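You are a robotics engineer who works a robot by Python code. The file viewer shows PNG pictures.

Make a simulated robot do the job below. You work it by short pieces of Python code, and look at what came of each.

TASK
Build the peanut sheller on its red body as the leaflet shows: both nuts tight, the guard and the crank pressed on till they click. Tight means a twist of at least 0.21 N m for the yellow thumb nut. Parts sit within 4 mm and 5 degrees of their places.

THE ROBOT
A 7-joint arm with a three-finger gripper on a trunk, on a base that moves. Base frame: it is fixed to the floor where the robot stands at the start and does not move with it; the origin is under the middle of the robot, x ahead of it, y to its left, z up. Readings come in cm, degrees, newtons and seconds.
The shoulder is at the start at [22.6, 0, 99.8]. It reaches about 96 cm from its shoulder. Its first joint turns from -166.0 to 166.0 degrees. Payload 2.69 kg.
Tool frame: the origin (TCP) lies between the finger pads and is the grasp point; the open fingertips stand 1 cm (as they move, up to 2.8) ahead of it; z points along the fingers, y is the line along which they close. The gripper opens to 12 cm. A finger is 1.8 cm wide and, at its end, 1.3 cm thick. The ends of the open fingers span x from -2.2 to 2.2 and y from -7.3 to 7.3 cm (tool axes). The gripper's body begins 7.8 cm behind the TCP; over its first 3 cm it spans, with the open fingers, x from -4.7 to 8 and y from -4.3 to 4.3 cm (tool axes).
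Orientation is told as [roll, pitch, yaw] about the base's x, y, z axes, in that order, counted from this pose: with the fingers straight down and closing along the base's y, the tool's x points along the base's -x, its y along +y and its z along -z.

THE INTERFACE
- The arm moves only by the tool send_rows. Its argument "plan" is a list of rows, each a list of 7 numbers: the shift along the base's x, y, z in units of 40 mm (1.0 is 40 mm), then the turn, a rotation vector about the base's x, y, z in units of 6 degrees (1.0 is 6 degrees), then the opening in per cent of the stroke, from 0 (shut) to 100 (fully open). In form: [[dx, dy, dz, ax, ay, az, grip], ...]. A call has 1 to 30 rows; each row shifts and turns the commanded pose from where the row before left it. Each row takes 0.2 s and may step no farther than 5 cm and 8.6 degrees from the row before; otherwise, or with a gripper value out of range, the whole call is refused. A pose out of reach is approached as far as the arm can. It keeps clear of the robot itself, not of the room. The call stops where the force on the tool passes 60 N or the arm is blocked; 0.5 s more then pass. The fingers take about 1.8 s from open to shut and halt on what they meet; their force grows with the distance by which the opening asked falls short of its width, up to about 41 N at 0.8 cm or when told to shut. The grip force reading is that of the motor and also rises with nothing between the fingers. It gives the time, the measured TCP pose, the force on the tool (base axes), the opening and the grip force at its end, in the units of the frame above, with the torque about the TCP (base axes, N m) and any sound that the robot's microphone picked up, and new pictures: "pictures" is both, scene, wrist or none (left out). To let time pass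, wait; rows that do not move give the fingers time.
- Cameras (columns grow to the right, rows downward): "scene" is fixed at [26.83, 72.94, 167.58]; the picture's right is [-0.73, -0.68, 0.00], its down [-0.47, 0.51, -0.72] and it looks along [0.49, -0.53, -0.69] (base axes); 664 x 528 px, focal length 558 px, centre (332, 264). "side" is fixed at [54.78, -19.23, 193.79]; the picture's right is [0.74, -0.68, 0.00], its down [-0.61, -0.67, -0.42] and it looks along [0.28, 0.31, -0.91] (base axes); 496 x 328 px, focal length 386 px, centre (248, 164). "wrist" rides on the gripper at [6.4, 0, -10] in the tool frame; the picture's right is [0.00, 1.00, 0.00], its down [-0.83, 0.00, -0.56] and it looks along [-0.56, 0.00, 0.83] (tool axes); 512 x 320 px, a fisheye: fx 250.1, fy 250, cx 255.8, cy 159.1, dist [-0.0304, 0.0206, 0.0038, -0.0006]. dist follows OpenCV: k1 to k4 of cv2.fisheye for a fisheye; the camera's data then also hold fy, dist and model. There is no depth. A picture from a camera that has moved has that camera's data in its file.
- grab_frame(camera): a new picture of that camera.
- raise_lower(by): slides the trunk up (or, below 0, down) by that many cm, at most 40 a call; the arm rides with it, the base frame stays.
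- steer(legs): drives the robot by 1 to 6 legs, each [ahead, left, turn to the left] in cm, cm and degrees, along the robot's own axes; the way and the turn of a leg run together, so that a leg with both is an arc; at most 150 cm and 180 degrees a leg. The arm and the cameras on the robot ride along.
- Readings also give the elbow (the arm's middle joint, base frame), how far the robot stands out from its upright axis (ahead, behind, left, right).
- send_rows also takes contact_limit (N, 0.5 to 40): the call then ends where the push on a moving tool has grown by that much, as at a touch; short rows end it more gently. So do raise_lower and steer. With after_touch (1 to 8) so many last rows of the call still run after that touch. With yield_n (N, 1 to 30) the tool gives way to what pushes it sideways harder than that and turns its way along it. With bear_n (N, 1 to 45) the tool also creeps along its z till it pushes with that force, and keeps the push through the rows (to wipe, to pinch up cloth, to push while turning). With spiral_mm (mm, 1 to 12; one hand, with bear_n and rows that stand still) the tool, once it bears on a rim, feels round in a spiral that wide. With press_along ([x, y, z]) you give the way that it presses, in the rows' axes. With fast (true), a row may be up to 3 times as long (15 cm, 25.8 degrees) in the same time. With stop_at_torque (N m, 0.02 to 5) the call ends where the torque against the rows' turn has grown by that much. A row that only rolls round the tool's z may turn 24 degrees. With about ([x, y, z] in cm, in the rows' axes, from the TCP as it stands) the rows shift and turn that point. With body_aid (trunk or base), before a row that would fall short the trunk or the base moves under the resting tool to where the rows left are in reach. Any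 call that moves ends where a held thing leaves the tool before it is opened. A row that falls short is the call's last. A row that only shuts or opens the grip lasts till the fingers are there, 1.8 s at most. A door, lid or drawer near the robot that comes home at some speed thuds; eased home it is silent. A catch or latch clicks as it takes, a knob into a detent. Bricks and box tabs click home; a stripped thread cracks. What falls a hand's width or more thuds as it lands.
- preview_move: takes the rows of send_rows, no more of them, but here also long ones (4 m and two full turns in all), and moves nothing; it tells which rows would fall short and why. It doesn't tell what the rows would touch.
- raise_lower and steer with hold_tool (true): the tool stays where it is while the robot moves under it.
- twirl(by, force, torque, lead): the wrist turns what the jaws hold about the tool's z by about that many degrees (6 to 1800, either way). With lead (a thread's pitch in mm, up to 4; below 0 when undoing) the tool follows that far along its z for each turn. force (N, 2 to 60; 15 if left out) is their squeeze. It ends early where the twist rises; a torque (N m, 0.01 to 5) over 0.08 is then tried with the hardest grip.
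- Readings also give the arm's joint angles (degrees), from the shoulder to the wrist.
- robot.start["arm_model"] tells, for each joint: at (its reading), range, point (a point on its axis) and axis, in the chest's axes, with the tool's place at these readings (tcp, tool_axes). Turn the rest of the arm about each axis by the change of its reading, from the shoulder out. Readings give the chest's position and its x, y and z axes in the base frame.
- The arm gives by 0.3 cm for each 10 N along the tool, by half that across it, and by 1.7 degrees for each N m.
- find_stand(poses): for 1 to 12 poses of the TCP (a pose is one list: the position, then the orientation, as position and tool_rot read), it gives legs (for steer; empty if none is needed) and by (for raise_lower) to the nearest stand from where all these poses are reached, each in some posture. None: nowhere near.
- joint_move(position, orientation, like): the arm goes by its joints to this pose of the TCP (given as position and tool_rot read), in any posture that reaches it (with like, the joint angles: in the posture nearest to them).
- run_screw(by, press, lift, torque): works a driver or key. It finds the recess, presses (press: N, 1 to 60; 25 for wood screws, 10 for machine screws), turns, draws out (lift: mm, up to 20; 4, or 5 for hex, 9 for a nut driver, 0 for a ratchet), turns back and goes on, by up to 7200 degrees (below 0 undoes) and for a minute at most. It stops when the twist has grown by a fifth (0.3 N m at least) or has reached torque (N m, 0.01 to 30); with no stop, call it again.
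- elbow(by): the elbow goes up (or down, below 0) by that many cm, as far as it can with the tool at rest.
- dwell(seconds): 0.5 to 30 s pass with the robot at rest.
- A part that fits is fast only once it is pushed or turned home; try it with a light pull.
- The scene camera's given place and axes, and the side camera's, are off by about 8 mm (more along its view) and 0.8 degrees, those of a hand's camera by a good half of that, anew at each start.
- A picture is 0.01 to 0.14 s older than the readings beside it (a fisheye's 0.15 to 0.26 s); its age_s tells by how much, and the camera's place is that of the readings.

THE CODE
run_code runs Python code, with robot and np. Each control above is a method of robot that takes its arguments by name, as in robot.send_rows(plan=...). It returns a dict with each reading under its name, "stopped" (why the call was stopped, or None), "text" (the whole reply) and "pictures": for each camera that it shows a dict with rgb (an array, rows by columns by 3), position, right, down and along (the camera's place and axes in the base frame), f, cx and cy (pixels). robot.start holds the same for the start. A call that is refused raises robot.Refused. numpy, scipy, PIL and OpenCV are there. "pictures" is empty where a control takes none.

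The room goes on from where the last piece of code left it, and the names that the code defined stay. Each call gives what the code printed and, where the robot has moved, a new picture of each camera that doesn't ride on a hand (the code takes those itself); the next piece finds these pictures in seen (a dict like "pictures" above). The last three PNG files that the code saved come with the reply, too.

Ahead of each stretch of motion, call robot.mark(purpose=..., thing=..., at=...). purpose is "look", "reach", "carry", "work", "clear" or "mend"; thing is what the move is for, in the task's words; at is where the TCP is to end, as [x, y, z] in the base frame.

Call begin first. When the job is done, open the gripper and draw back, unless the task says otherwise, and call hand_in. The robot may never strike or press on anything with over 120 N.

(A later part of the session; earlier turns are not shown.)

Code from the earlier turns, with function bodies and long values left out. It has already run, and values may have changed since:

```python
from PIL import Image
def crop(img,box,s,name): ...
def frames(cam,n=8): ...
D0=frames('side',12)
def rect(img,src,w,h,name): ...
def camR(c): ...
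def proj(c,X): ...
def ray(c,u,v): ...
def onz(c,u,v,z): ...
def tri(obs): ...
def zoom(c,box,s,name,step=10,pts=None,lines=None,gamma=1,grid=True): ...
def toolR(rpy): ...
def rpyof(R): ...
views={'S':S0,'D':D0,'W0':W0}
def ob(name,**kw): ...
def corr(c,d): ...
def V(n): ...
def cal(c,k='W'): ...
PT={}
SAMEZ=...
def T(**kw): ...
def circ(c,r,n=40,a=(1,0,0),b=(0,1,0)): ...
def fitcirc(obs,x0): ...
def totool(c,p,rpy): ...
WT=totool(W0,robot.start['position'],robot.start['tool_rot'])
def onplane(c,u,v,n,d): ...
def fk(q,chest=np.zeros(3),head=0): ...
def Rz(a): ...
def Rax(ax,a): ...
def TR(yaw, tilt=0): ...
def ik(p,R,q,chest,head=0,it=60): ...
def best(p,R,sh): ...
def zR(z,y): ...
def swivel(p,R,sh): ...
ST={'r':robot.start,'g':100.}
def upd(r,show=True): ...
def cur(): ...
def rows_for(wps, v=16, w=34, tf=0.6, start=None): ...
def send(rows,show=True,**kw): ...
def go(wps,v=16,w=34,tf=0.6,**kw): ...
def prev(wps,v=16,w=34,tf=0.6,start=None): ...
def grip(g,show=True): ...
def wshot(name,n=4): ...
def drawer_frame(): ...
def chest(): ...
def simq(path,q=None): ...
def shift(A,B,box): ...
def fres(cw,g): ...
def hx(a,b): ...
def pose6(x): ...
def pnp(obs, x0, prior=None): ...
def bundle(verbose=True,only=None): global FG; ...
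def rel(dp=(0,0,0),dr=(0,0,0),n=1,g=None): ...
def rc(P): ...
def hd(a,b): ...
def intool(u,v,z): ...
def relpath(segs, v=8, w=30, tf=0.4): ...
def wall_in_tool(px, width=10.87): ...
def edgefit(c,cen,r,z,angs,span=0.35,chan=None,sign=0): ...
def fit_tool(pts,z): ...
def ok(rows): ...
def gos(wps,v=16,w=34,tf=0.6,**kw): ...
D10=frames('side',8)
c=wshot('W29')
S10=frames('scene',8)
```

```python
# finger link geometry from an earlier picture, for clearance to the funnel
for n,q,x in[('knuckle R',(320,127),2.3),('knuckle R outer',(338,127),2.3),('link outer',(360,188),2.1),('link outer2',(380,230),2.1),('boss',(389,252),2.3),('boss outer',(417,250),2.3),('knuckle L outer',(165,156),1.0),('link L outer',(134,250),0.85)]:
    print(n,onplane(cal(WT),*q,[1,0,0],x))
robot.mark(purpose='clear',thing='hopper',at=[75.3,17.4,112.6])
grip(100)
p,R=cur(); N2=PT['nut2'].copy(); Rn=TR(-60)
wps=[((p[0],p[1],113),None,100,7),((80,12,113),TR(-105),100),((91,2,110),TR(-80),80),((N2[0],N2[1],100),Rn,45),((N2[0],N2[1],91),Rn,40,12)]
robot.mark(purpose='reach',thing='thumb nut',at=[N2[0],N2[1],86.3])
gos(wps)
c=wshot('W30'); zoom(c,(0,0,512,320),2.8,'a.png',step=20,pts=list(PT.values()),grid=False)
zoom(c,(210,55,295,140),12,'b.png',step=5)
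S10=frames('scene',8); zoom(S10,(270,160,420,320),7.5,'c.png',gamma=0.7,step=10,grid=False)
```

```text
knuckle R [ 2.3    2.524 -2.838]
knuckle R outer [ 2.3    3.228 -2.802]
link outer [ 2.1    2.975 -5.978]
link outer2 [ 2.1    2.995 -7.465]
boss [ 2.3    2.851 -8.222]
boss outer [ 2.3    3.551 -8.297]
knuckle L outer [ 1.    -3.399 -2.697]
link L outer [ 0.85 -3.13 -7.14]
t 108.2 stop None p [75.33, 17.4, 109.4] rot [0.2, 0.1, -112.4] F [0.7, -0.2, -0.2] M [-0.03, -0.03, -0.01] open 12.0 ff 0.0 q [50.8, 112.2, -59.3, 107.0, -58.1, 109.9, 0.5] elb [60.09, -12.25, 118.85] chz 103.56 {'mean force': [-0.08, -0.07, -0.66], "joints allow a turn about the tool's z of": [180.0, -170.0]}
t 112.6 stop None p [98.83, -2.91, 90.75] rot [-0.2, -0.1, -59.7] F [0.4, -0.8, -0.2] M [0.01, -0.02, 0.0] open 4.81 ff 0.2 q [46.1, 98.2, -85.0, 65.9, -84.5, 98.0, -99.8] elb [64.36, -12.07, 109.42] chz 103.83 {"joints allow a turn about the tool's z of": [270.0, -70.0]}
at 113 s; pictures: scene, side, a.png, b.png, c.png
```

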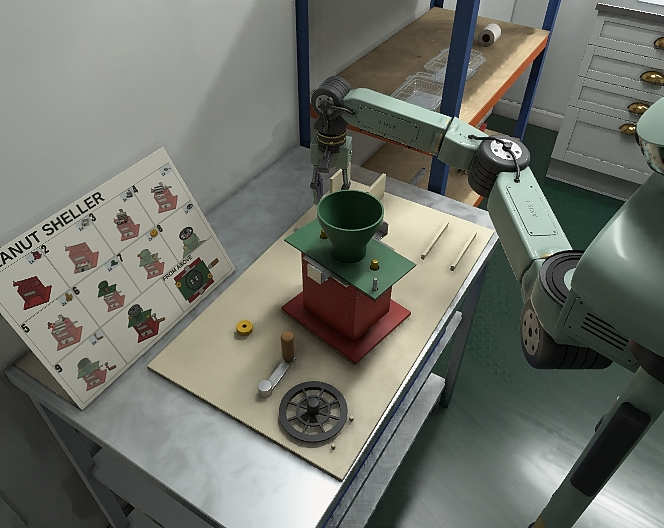

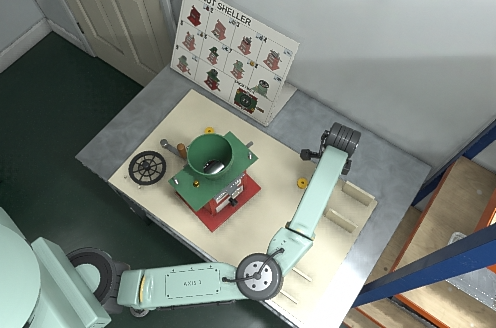

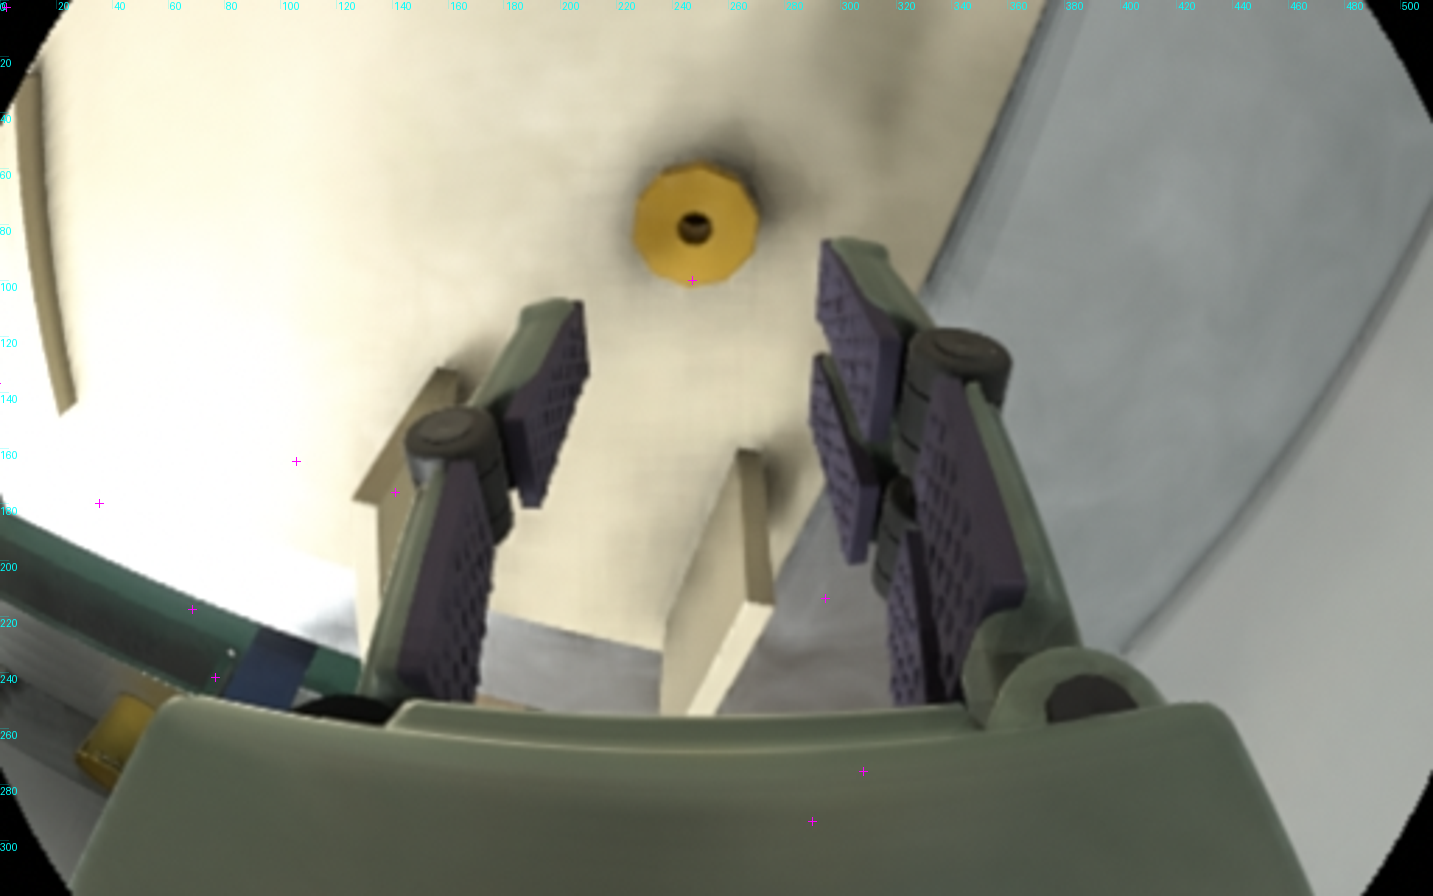

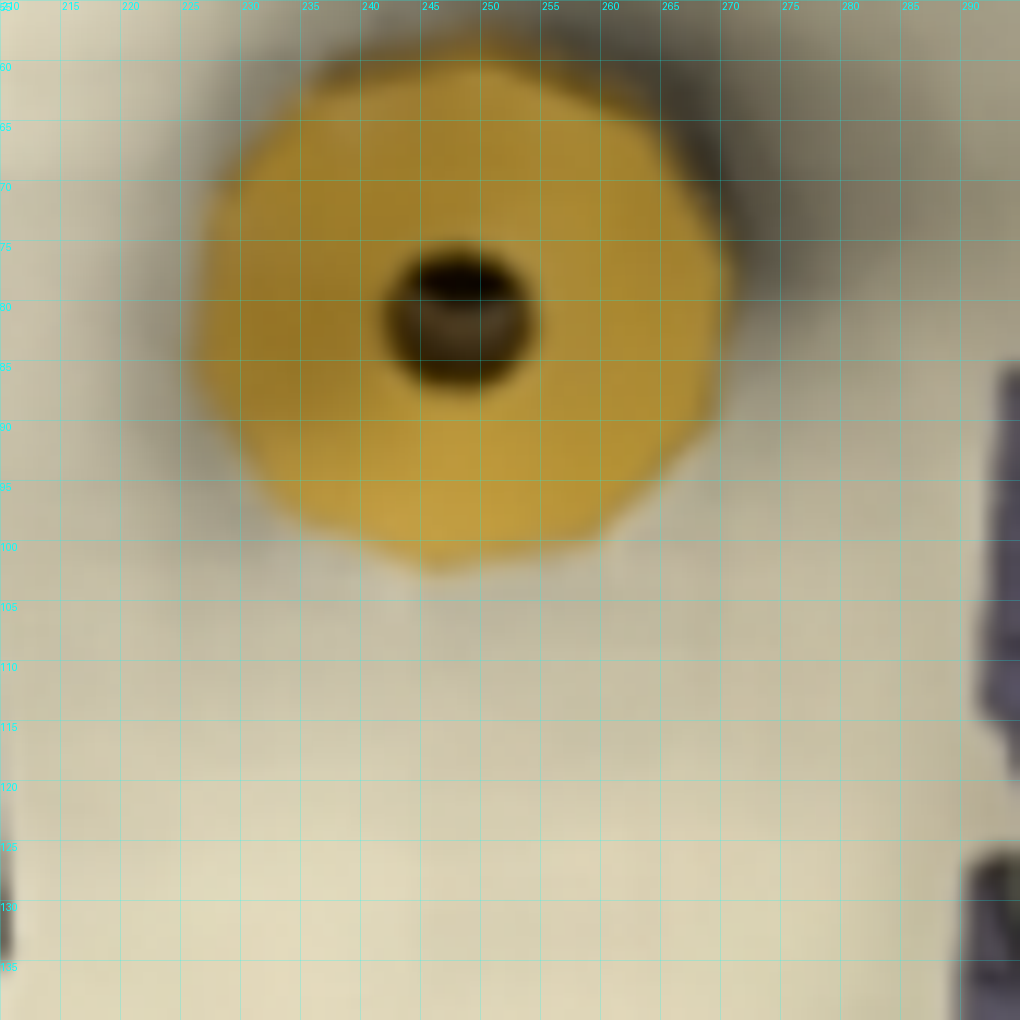

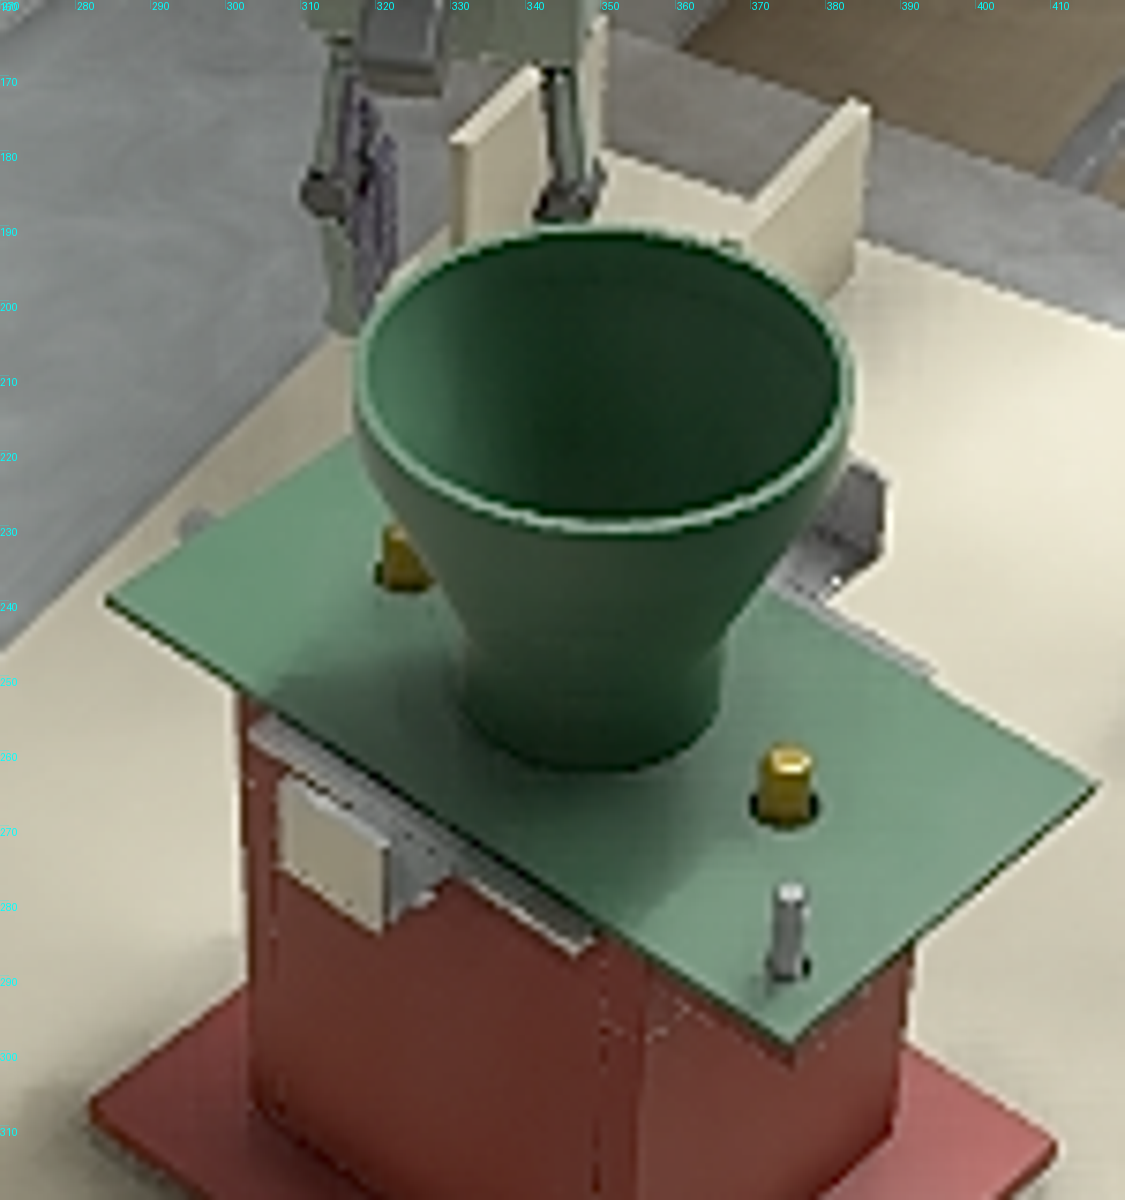

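```python
D11=frames('side',6); zoom(D11,(270,120,390,240),9,'a.png',step=10)
zoom(seen['side'],(270,120,390,240),9,'b.png',step=10)
w=frames('wrist',3); zoom(w,(0,0,512,320),2.5,'c.png',step=20,grid=False)
print(w['position'],views['W30']['position'],ST['r']['position'])
print(onz(V('W30'),248.2,81.5,84.7),onz(V('D'),302,183,84.7),onz(V('W29'),415,123.5,84.7))
```

```text
[ 95.78   2.65 100.88] [ 95.78   2.65 100.88] [98.83, -2.91, 90.75]
[98.279 -1.753 84.7  ] [95.47   1.755 84.7  ] [98.991 -3.024 84.7  ]
at 113 s; pictures: a.png, b.png, c.png
```

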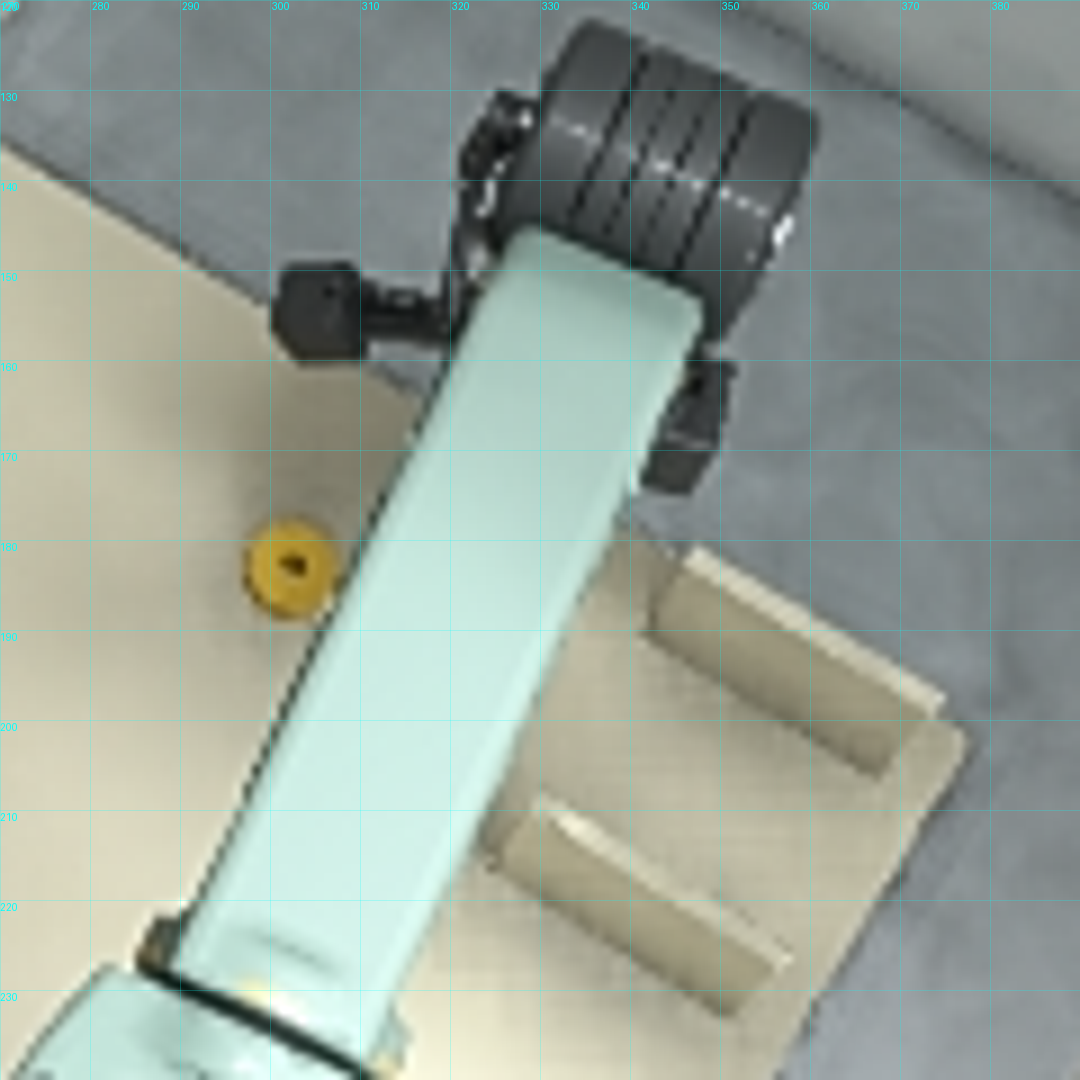

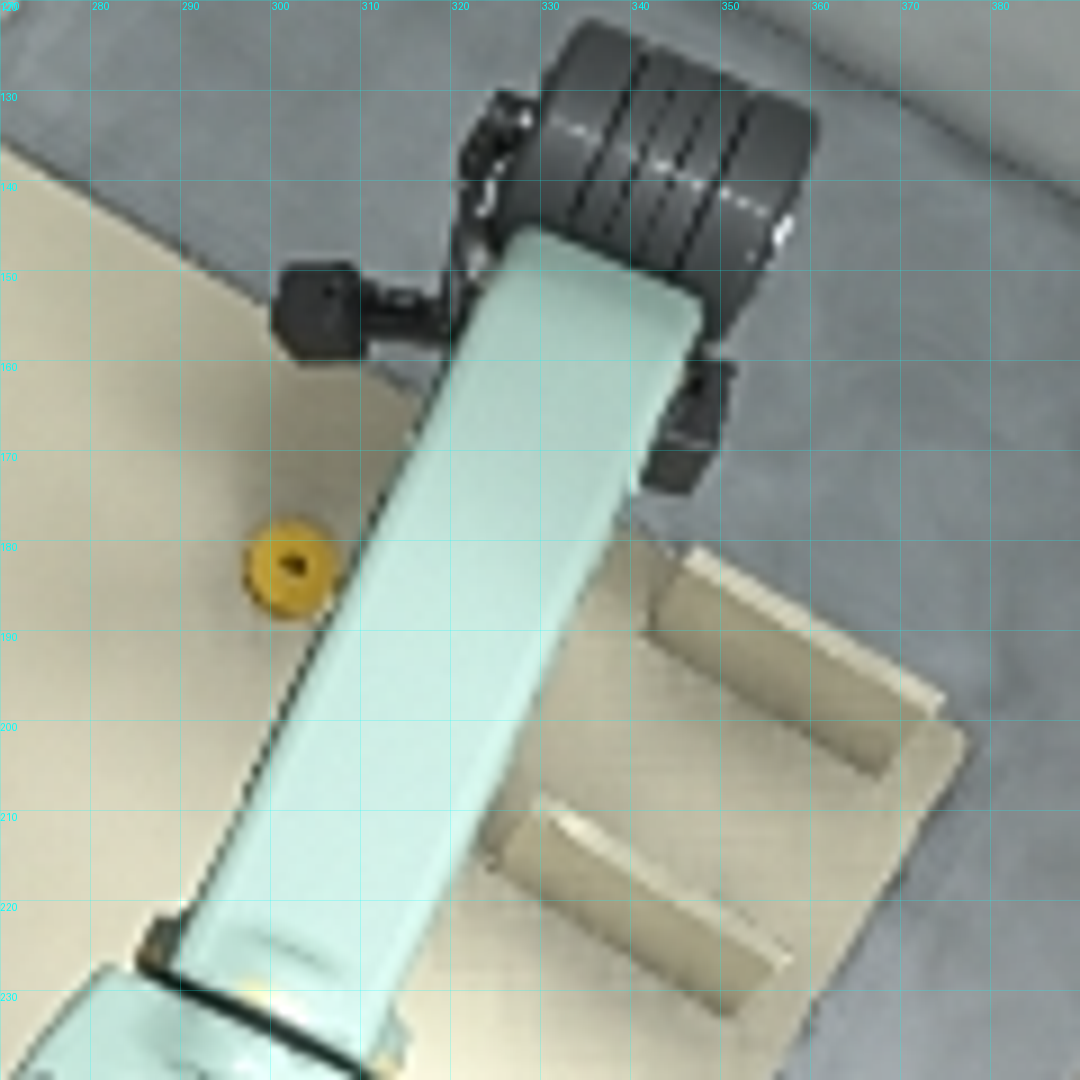

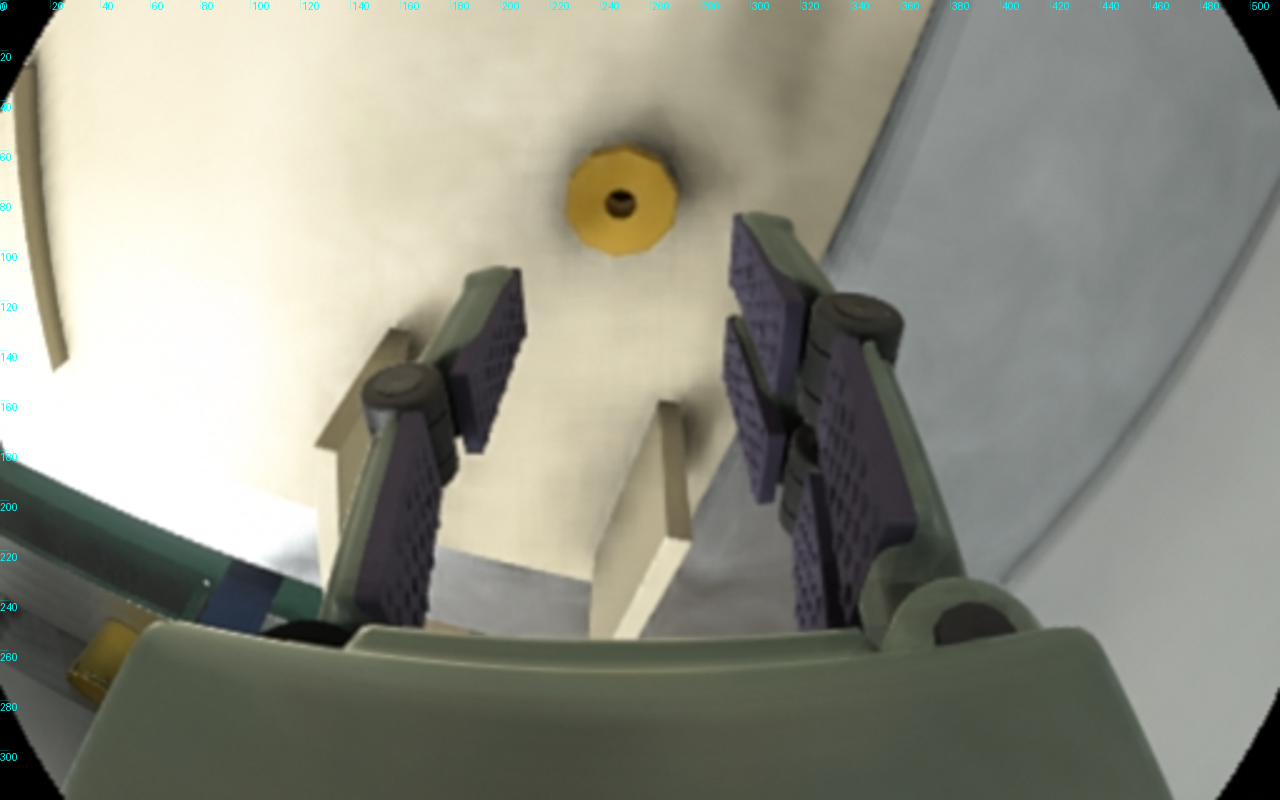

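```python
p,R=cur(); D=V('D'); c=V('W30')
print('camera box predicted',proj(D,p+R@[7.3,0,-11.5]),'wrist',proj(D,p+R@[0,0,-23.5]),'old nut',proj(D,PT['nut2']))
print('wrist: near wall foot',onz(c,159,132,83.1),'far wall foot',onz(c,267,161,83.1),'far wall top',onz(c,271,215,89.7))
print('side: near wall foot',onz(D,324,215,83.1),'far wall foot',onz(D,342,189,83.1),'far wall top',onz(D,347,181.5,89.7))
print('scene: near wall foot',onz(V('S'),366.5,214.5,83.1),'far wall foot',onz(V('S'),331,201,83.1))
print(tri([(c,248.2,81.5),(D,302.5,182.7)]))
print(D11['position'],D11['along'],D0['position'],D0['along'])
S11=frames('scene',4)
a=Image.fromarray(D0['rgb']).crop((280,150,390,245)).resize((660,570),Image.BICUBIC); b=Image.fromarray(D11['rgb']).crop((280,150,390,245)).resize((660,570),Image.BICUBIC)
im=Image.new('RGB',(1320,570)); im.paste(a,(0,0)); im.paste(b,(660,0)); im.save('a.png')
zoom(V('W30'),(0,0,512,320),2.5,'b.png',step=20,grid=False,pts=[onz(D,302.5,182.7,84.7),PT['nut2'],onz(D,324,215,83.1),onz(D,342,189,83.1),onz(D,347,181.5,89.7)])
```

```text
camera box predicted [[304.647 154.925]] wrist [[341.692 140.677]] old nut [[321.337 186.568]]
wrist: near wall foot [93.758 -9.828 83.1  ] far wall foot [103.537  -7.701  83.1  ] far wall top [103.57   -7.703  89.7  ]
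side: near wall foot [93.55  -9.478 83.1  ] far wall foot [103.633  -7.575  83.1  ] far wall top [103.538  -7.708  89.7  ]
scene: near wall foot [93.494 -9.811 83.1  ] far wall foot [103.457  -7.696  83.1  ]
(array([96.129,  0.211, 88.315]), [array([-18.7, -30.3]), array([ 6.3, -2. ])])
[ 54.78 -19.23 193.79] [ 0.281  0.306 -0.91 ] [ 54.78 -19.23 193.79] [ 0.281  0.306 -0.91 ]
at 113 s; pictures: a.png, b.png
```

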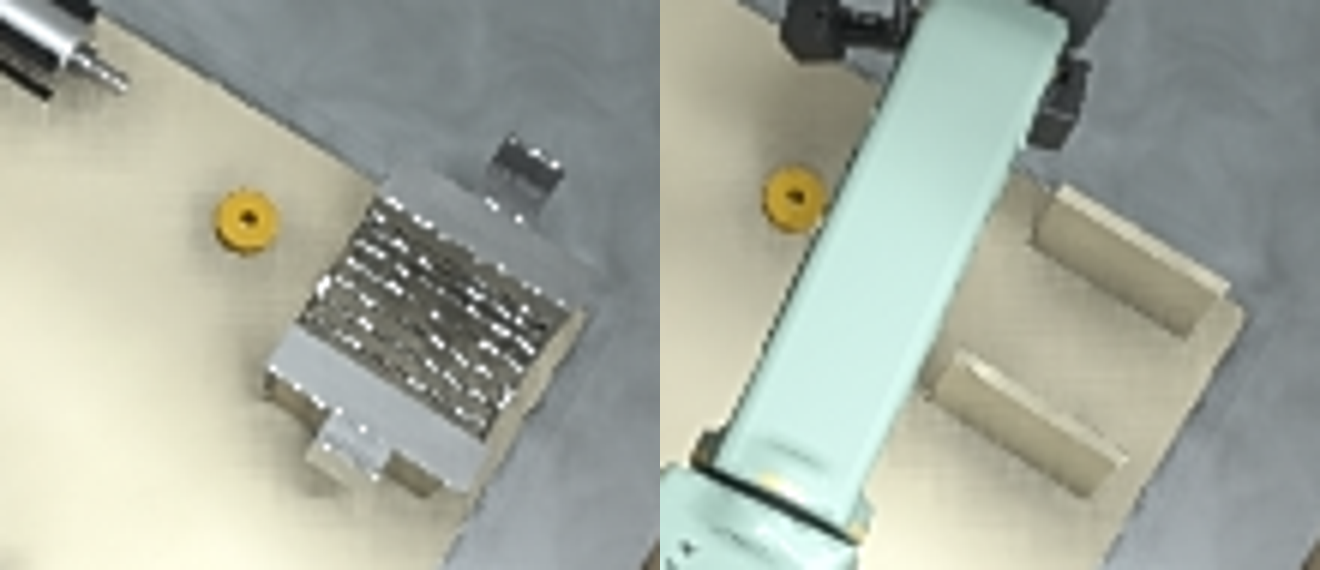

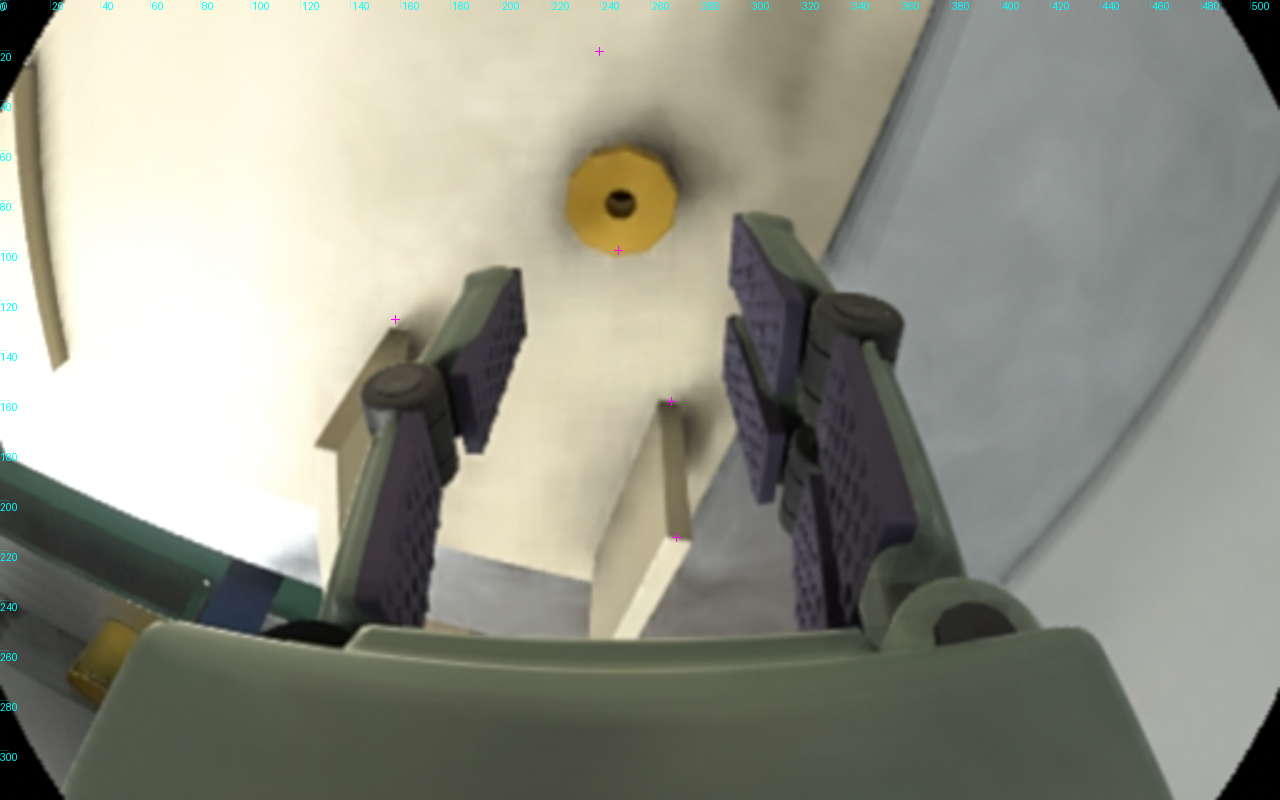

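```python
print(views['W30']['age_s'],D11['age_s'])
r=upd(robot.dwell(seconds=0.8)); print(r['text'][-150:])
c=wshot('W31'); D12=frames('side',4)
zoom(c,(0,0,512,320),2.5,'a.png',step=20,grid=False); zoom(D12,(230,120,390,260),7,'b.png',step=10)
```

```text
0.195 0.031
t 113.5 stop None p [98.86, -2.91, 91.07] rot [-0.1, -0.1, -59.7] F [0.5, 0.0, 1.0] M [-0.03, 0.02, 0.01] open 4.81 ff 0.0 q [46.2, 98.2, -85.0, 65.9, -84.5, 98.0, -99.7] elb [64.36, -12.07, 109.42] chz 103.83 {'mean force': [0.13, 0.16, -0.02]}
0.0]
stands out: [89.3, 30.6, 30.6, 30.6]
chest position: [27.07, 11.0, 103.83]
chest axes: [[1.0, 0.0018, 0.0], [-0.0018, 1.0, 0.0], [0.0, 0.0, 1.0]]
at 114 s; pictures: scene, side, a.png, b.png
```

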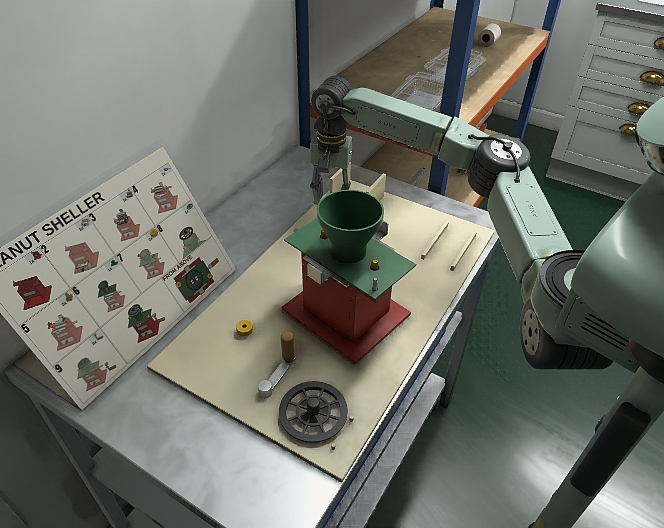

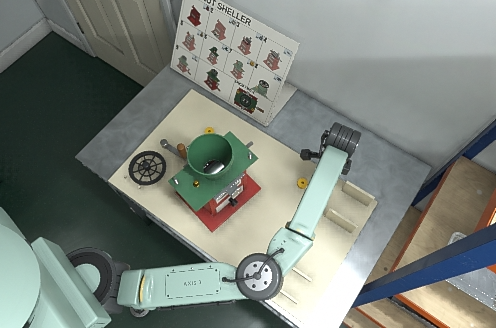

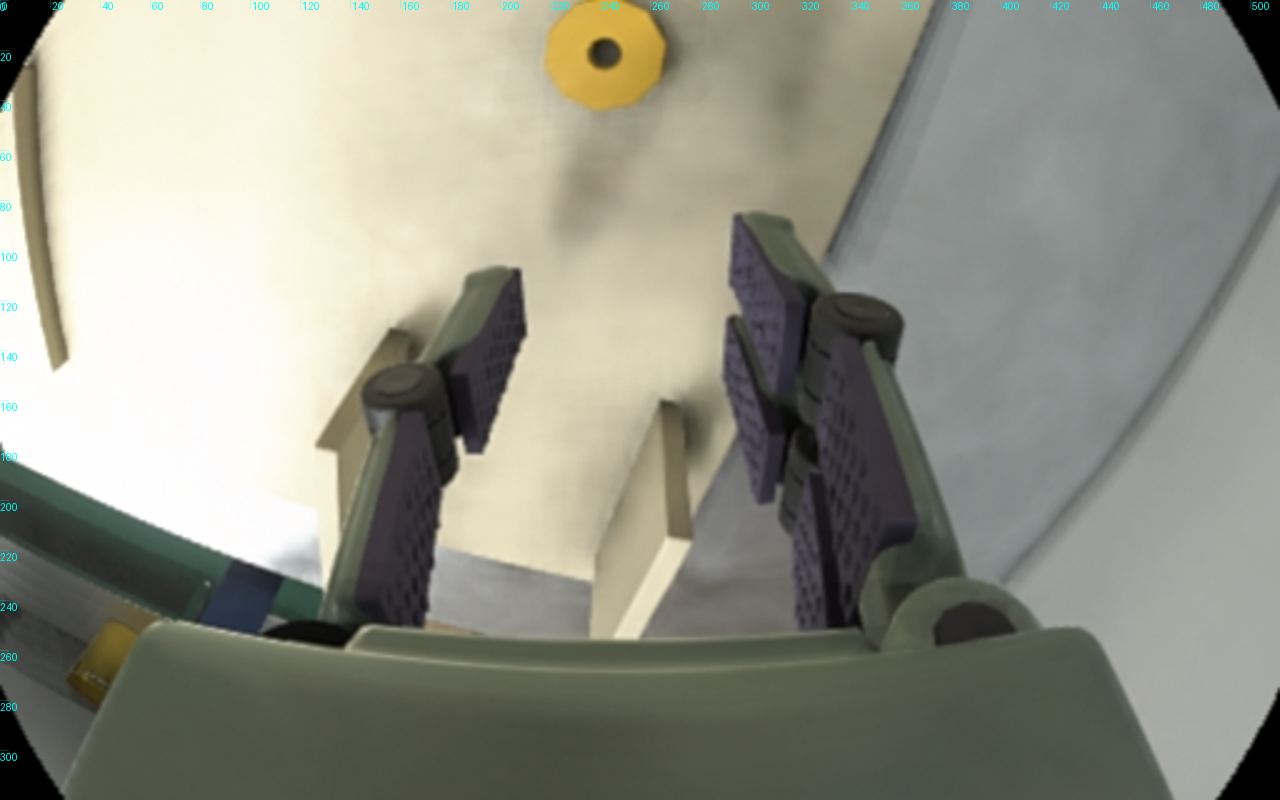

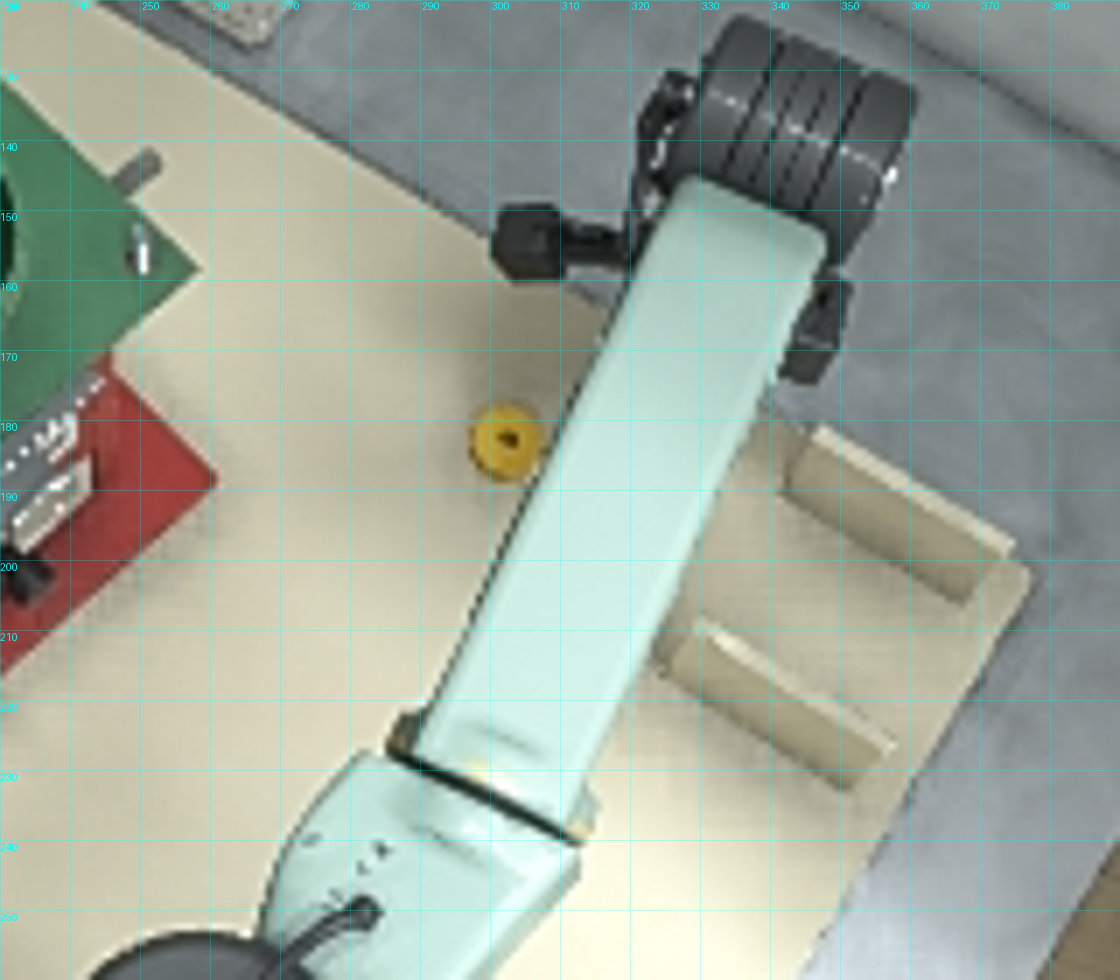

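```python
p,R=cur(); zt=p[2]-0.1-84.7
pc=intool(241.8,21.2,zt); print(pc,p+R@pc,onz(V('D'),302.5,182.7,84.7))
d=R@np.array([pc[0]+0.13,pc[1],0]); dz=zt-1.7
robot.mark(purpose='reach',thing='thumb nut',at=list(p+d+[0,0,-dz]))
send(relpath([(d+[0,0,-0.6],(0,0,-8),42),(d+[0,0,-2.0],(0,0,-8),42)],v=8))
c=wshot('W32'); zoom(c,(190,60,310,170),9,'a.png',step=5)
```

```text
[ 5.581 -0.619  6.27 ] [95.506  1.581 84.791] [95.652  1.721 84.7  ]
t 115.4 stop None p [95.43, 1.52, 89.06] rot [0.0, 0.0, -67.8] F [-0.3, 0.0, 0.3] M [-0.01, 0.0, 0.0] open 5.06 ff 0.1 q [49.6, 97.1, -85.3, 79.9, -83.9, 95.9, -81.2] elb [63.0, -13.98, 108.14] chz 103.83 {"joints allow a turn about the tool's z of": [260.0, -90.0]}
at 115 s; pictures: scene, side, a.png
```

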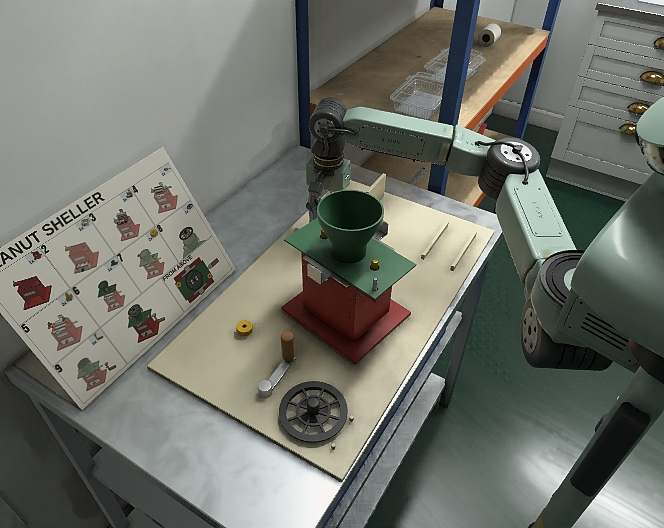

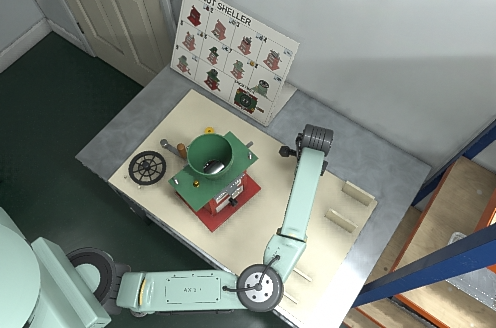

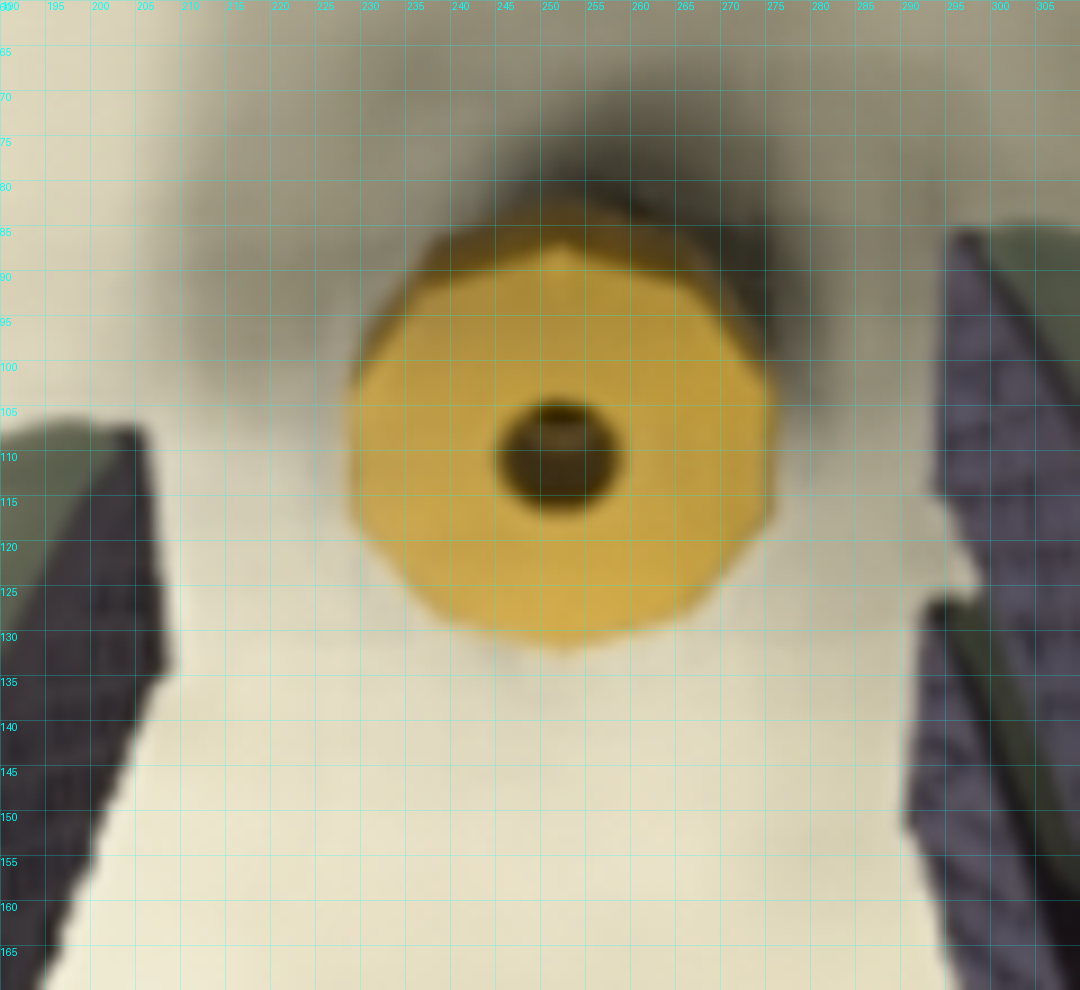

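```python
p,R=cur(); pc=intool(252.1,110.8,4.3); print(pc,'flats',np.linalg.norm(intool(228.3,110.8,4.3)-intool(276,110.8,4.3)))
d=R@np.array([pc[0]+0.08,pc[1],0])
send(relpath([(d+[0,0,-2.6],None,34)],v=7,tf=0.3))
grip(12)
c=wshot('W33'); zoom(c,(190,70,310,180),7,'a.png',step=5,gamma=0.8)
p,R=cur(); SF=PT['studF'].copy(); Rn=TR(-67.8)
wps=[((p[0],p[1],92),None,None,11),((92,4,105.5),None),((SF[0]+0.3,SF[1]-0.3,108.3),Rn),((SF[0],SF[1],106.4),Rn,None,6)]
robot.mark(purpose='carry',thing='thumb nut',at=[SF[0],SF[1],105.3])
gos(wps,v=14)
c=wshot('W34'); zoom(c,(60,0,440,260),3.7,'b.png',step=10,grid=False,pts=[SF,PT['shend']],gamma=0.8)
D12=frames('side',6); zoom(D12,(215,115,285,185),12,'c.png',step=5,pts=None)
```

```text
[-0.117  0.032  4.3  ] flats 3.092420838225918
t 116.4 stop None p [95.42, 1.63, 86.31] rot [0.0, 0.0, -67.7] F [0.0, 0.0, 0.2] M [0.02, -0.04, 0.02] open 4.12 ff 0.0 q [49.8, 95.1, -86.9, 80.7, -85.4, 93.9, -81.0] elb [63.31, -13.87, 107.23] chz 103.83 {"joints allow a turn about the tool's z of": [260.0, -90.0]}
t 117.4 stop None p [95.42, 1.63, 86.32] rot [0.0, 0.0, -67.8] F [-0.1, 0.2, 0.4] M [-0.02, -0.01, -0.03] open 2.93 ff 39.6 q [49.8, 95.1, -86.9, 80.7, -85.4, 93.9, -81.0] elb [63.31, -13.87, 107.23] chz 103.83 {'mean force': [-0.32, -0.16, -0.08], "joints allow a turn about the tool's z of": [260.0, -90.0]}
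t 121.2 stop None p [84.78, 13.43, 106.5] rot [0.0, 0.0, -67.8] F [-0.2, 0.4, -0.2] M [-0.01, -0.03, 0.01] open 2.93 ff 40.3 q [48.8, 112.2, -70.8, 93.3, -65.7, 106.4, -60.3] elb [61.16, -11.72, 118.42] chz 103.83 {"joints allow a turn about the tool's z of": [230.0, -110.0]}
at 121 s; pictures: scene, side, a.png, b.png, c.png
```

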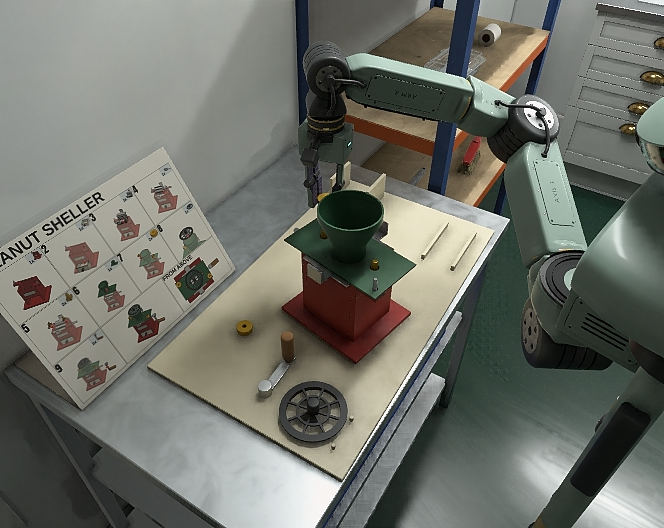

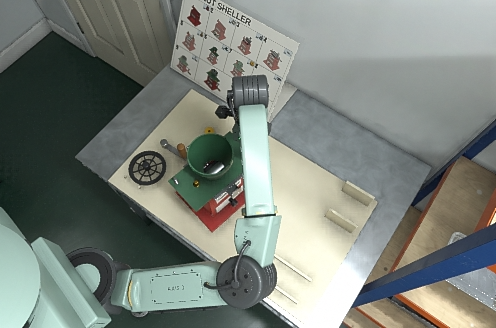

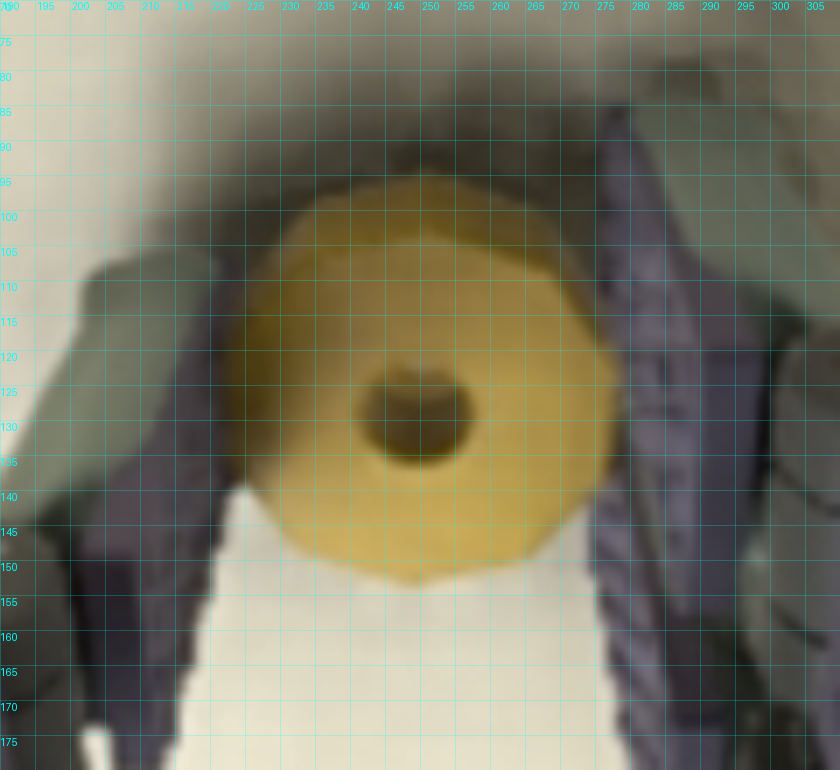

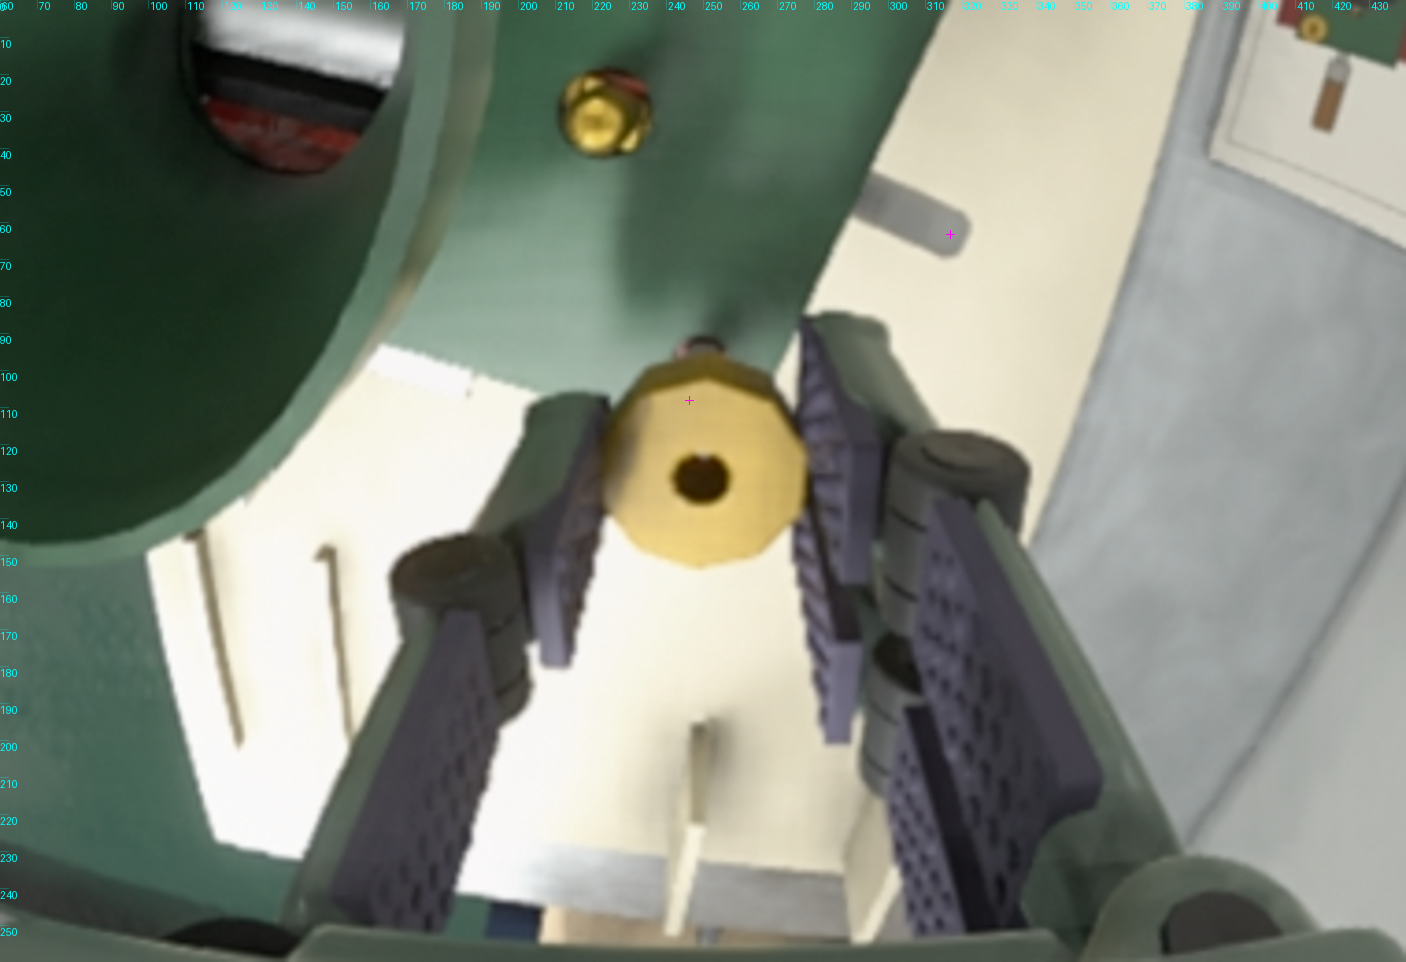

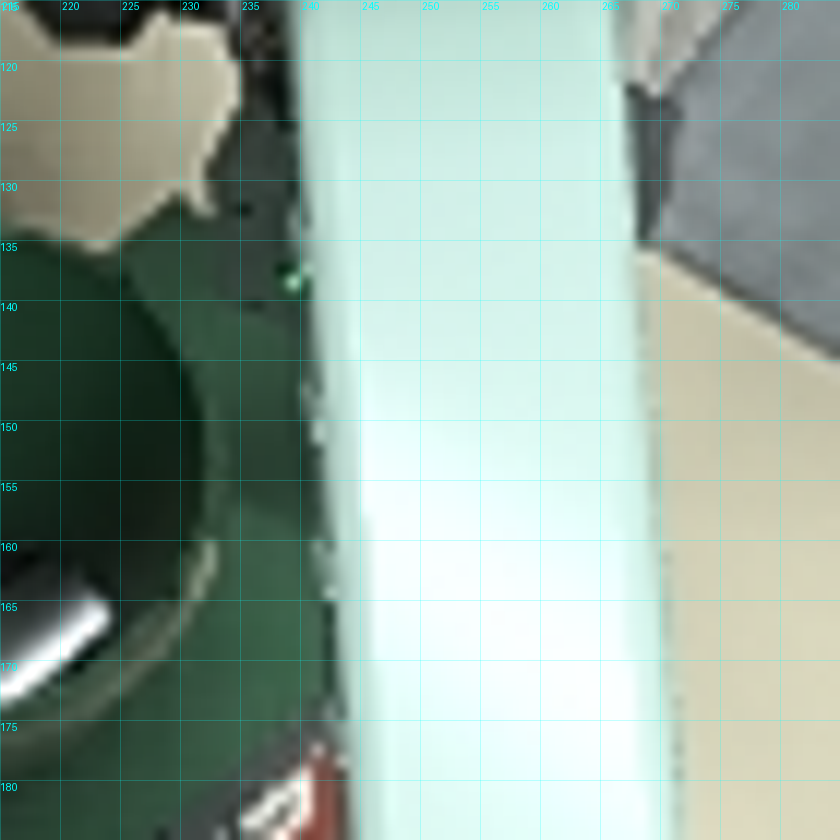

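```python
zoom(views['W34'],(225,80,275,140),18,'a.png',step=5,gamma=0.6)
p,R=cur(); c=V('W34')
print('nut',intool(249.5,129.4,1.7))
zs=p[2]-0.05
post=intool(222,32.5,zs-101.35); sh=intool(319,64.3,zs-97.0); print(post,(np.array([81.48,17.42,101.35])-p)@R,sh,(PT['shend']-p)@R,'stud by reading',(PT['studF']-p)@R)
```

```text
nut [-0.143 -0.096  1.7  ]
[ 4.939 -1.789  5.1  ] [ 4.941 -1.548  5.15 ] [2.038 5.514 9.45 ] [2.034 5.719 9.464] stud by reading [-0.002  0.056  4.258]
at 121 s; pictures: a.png
```

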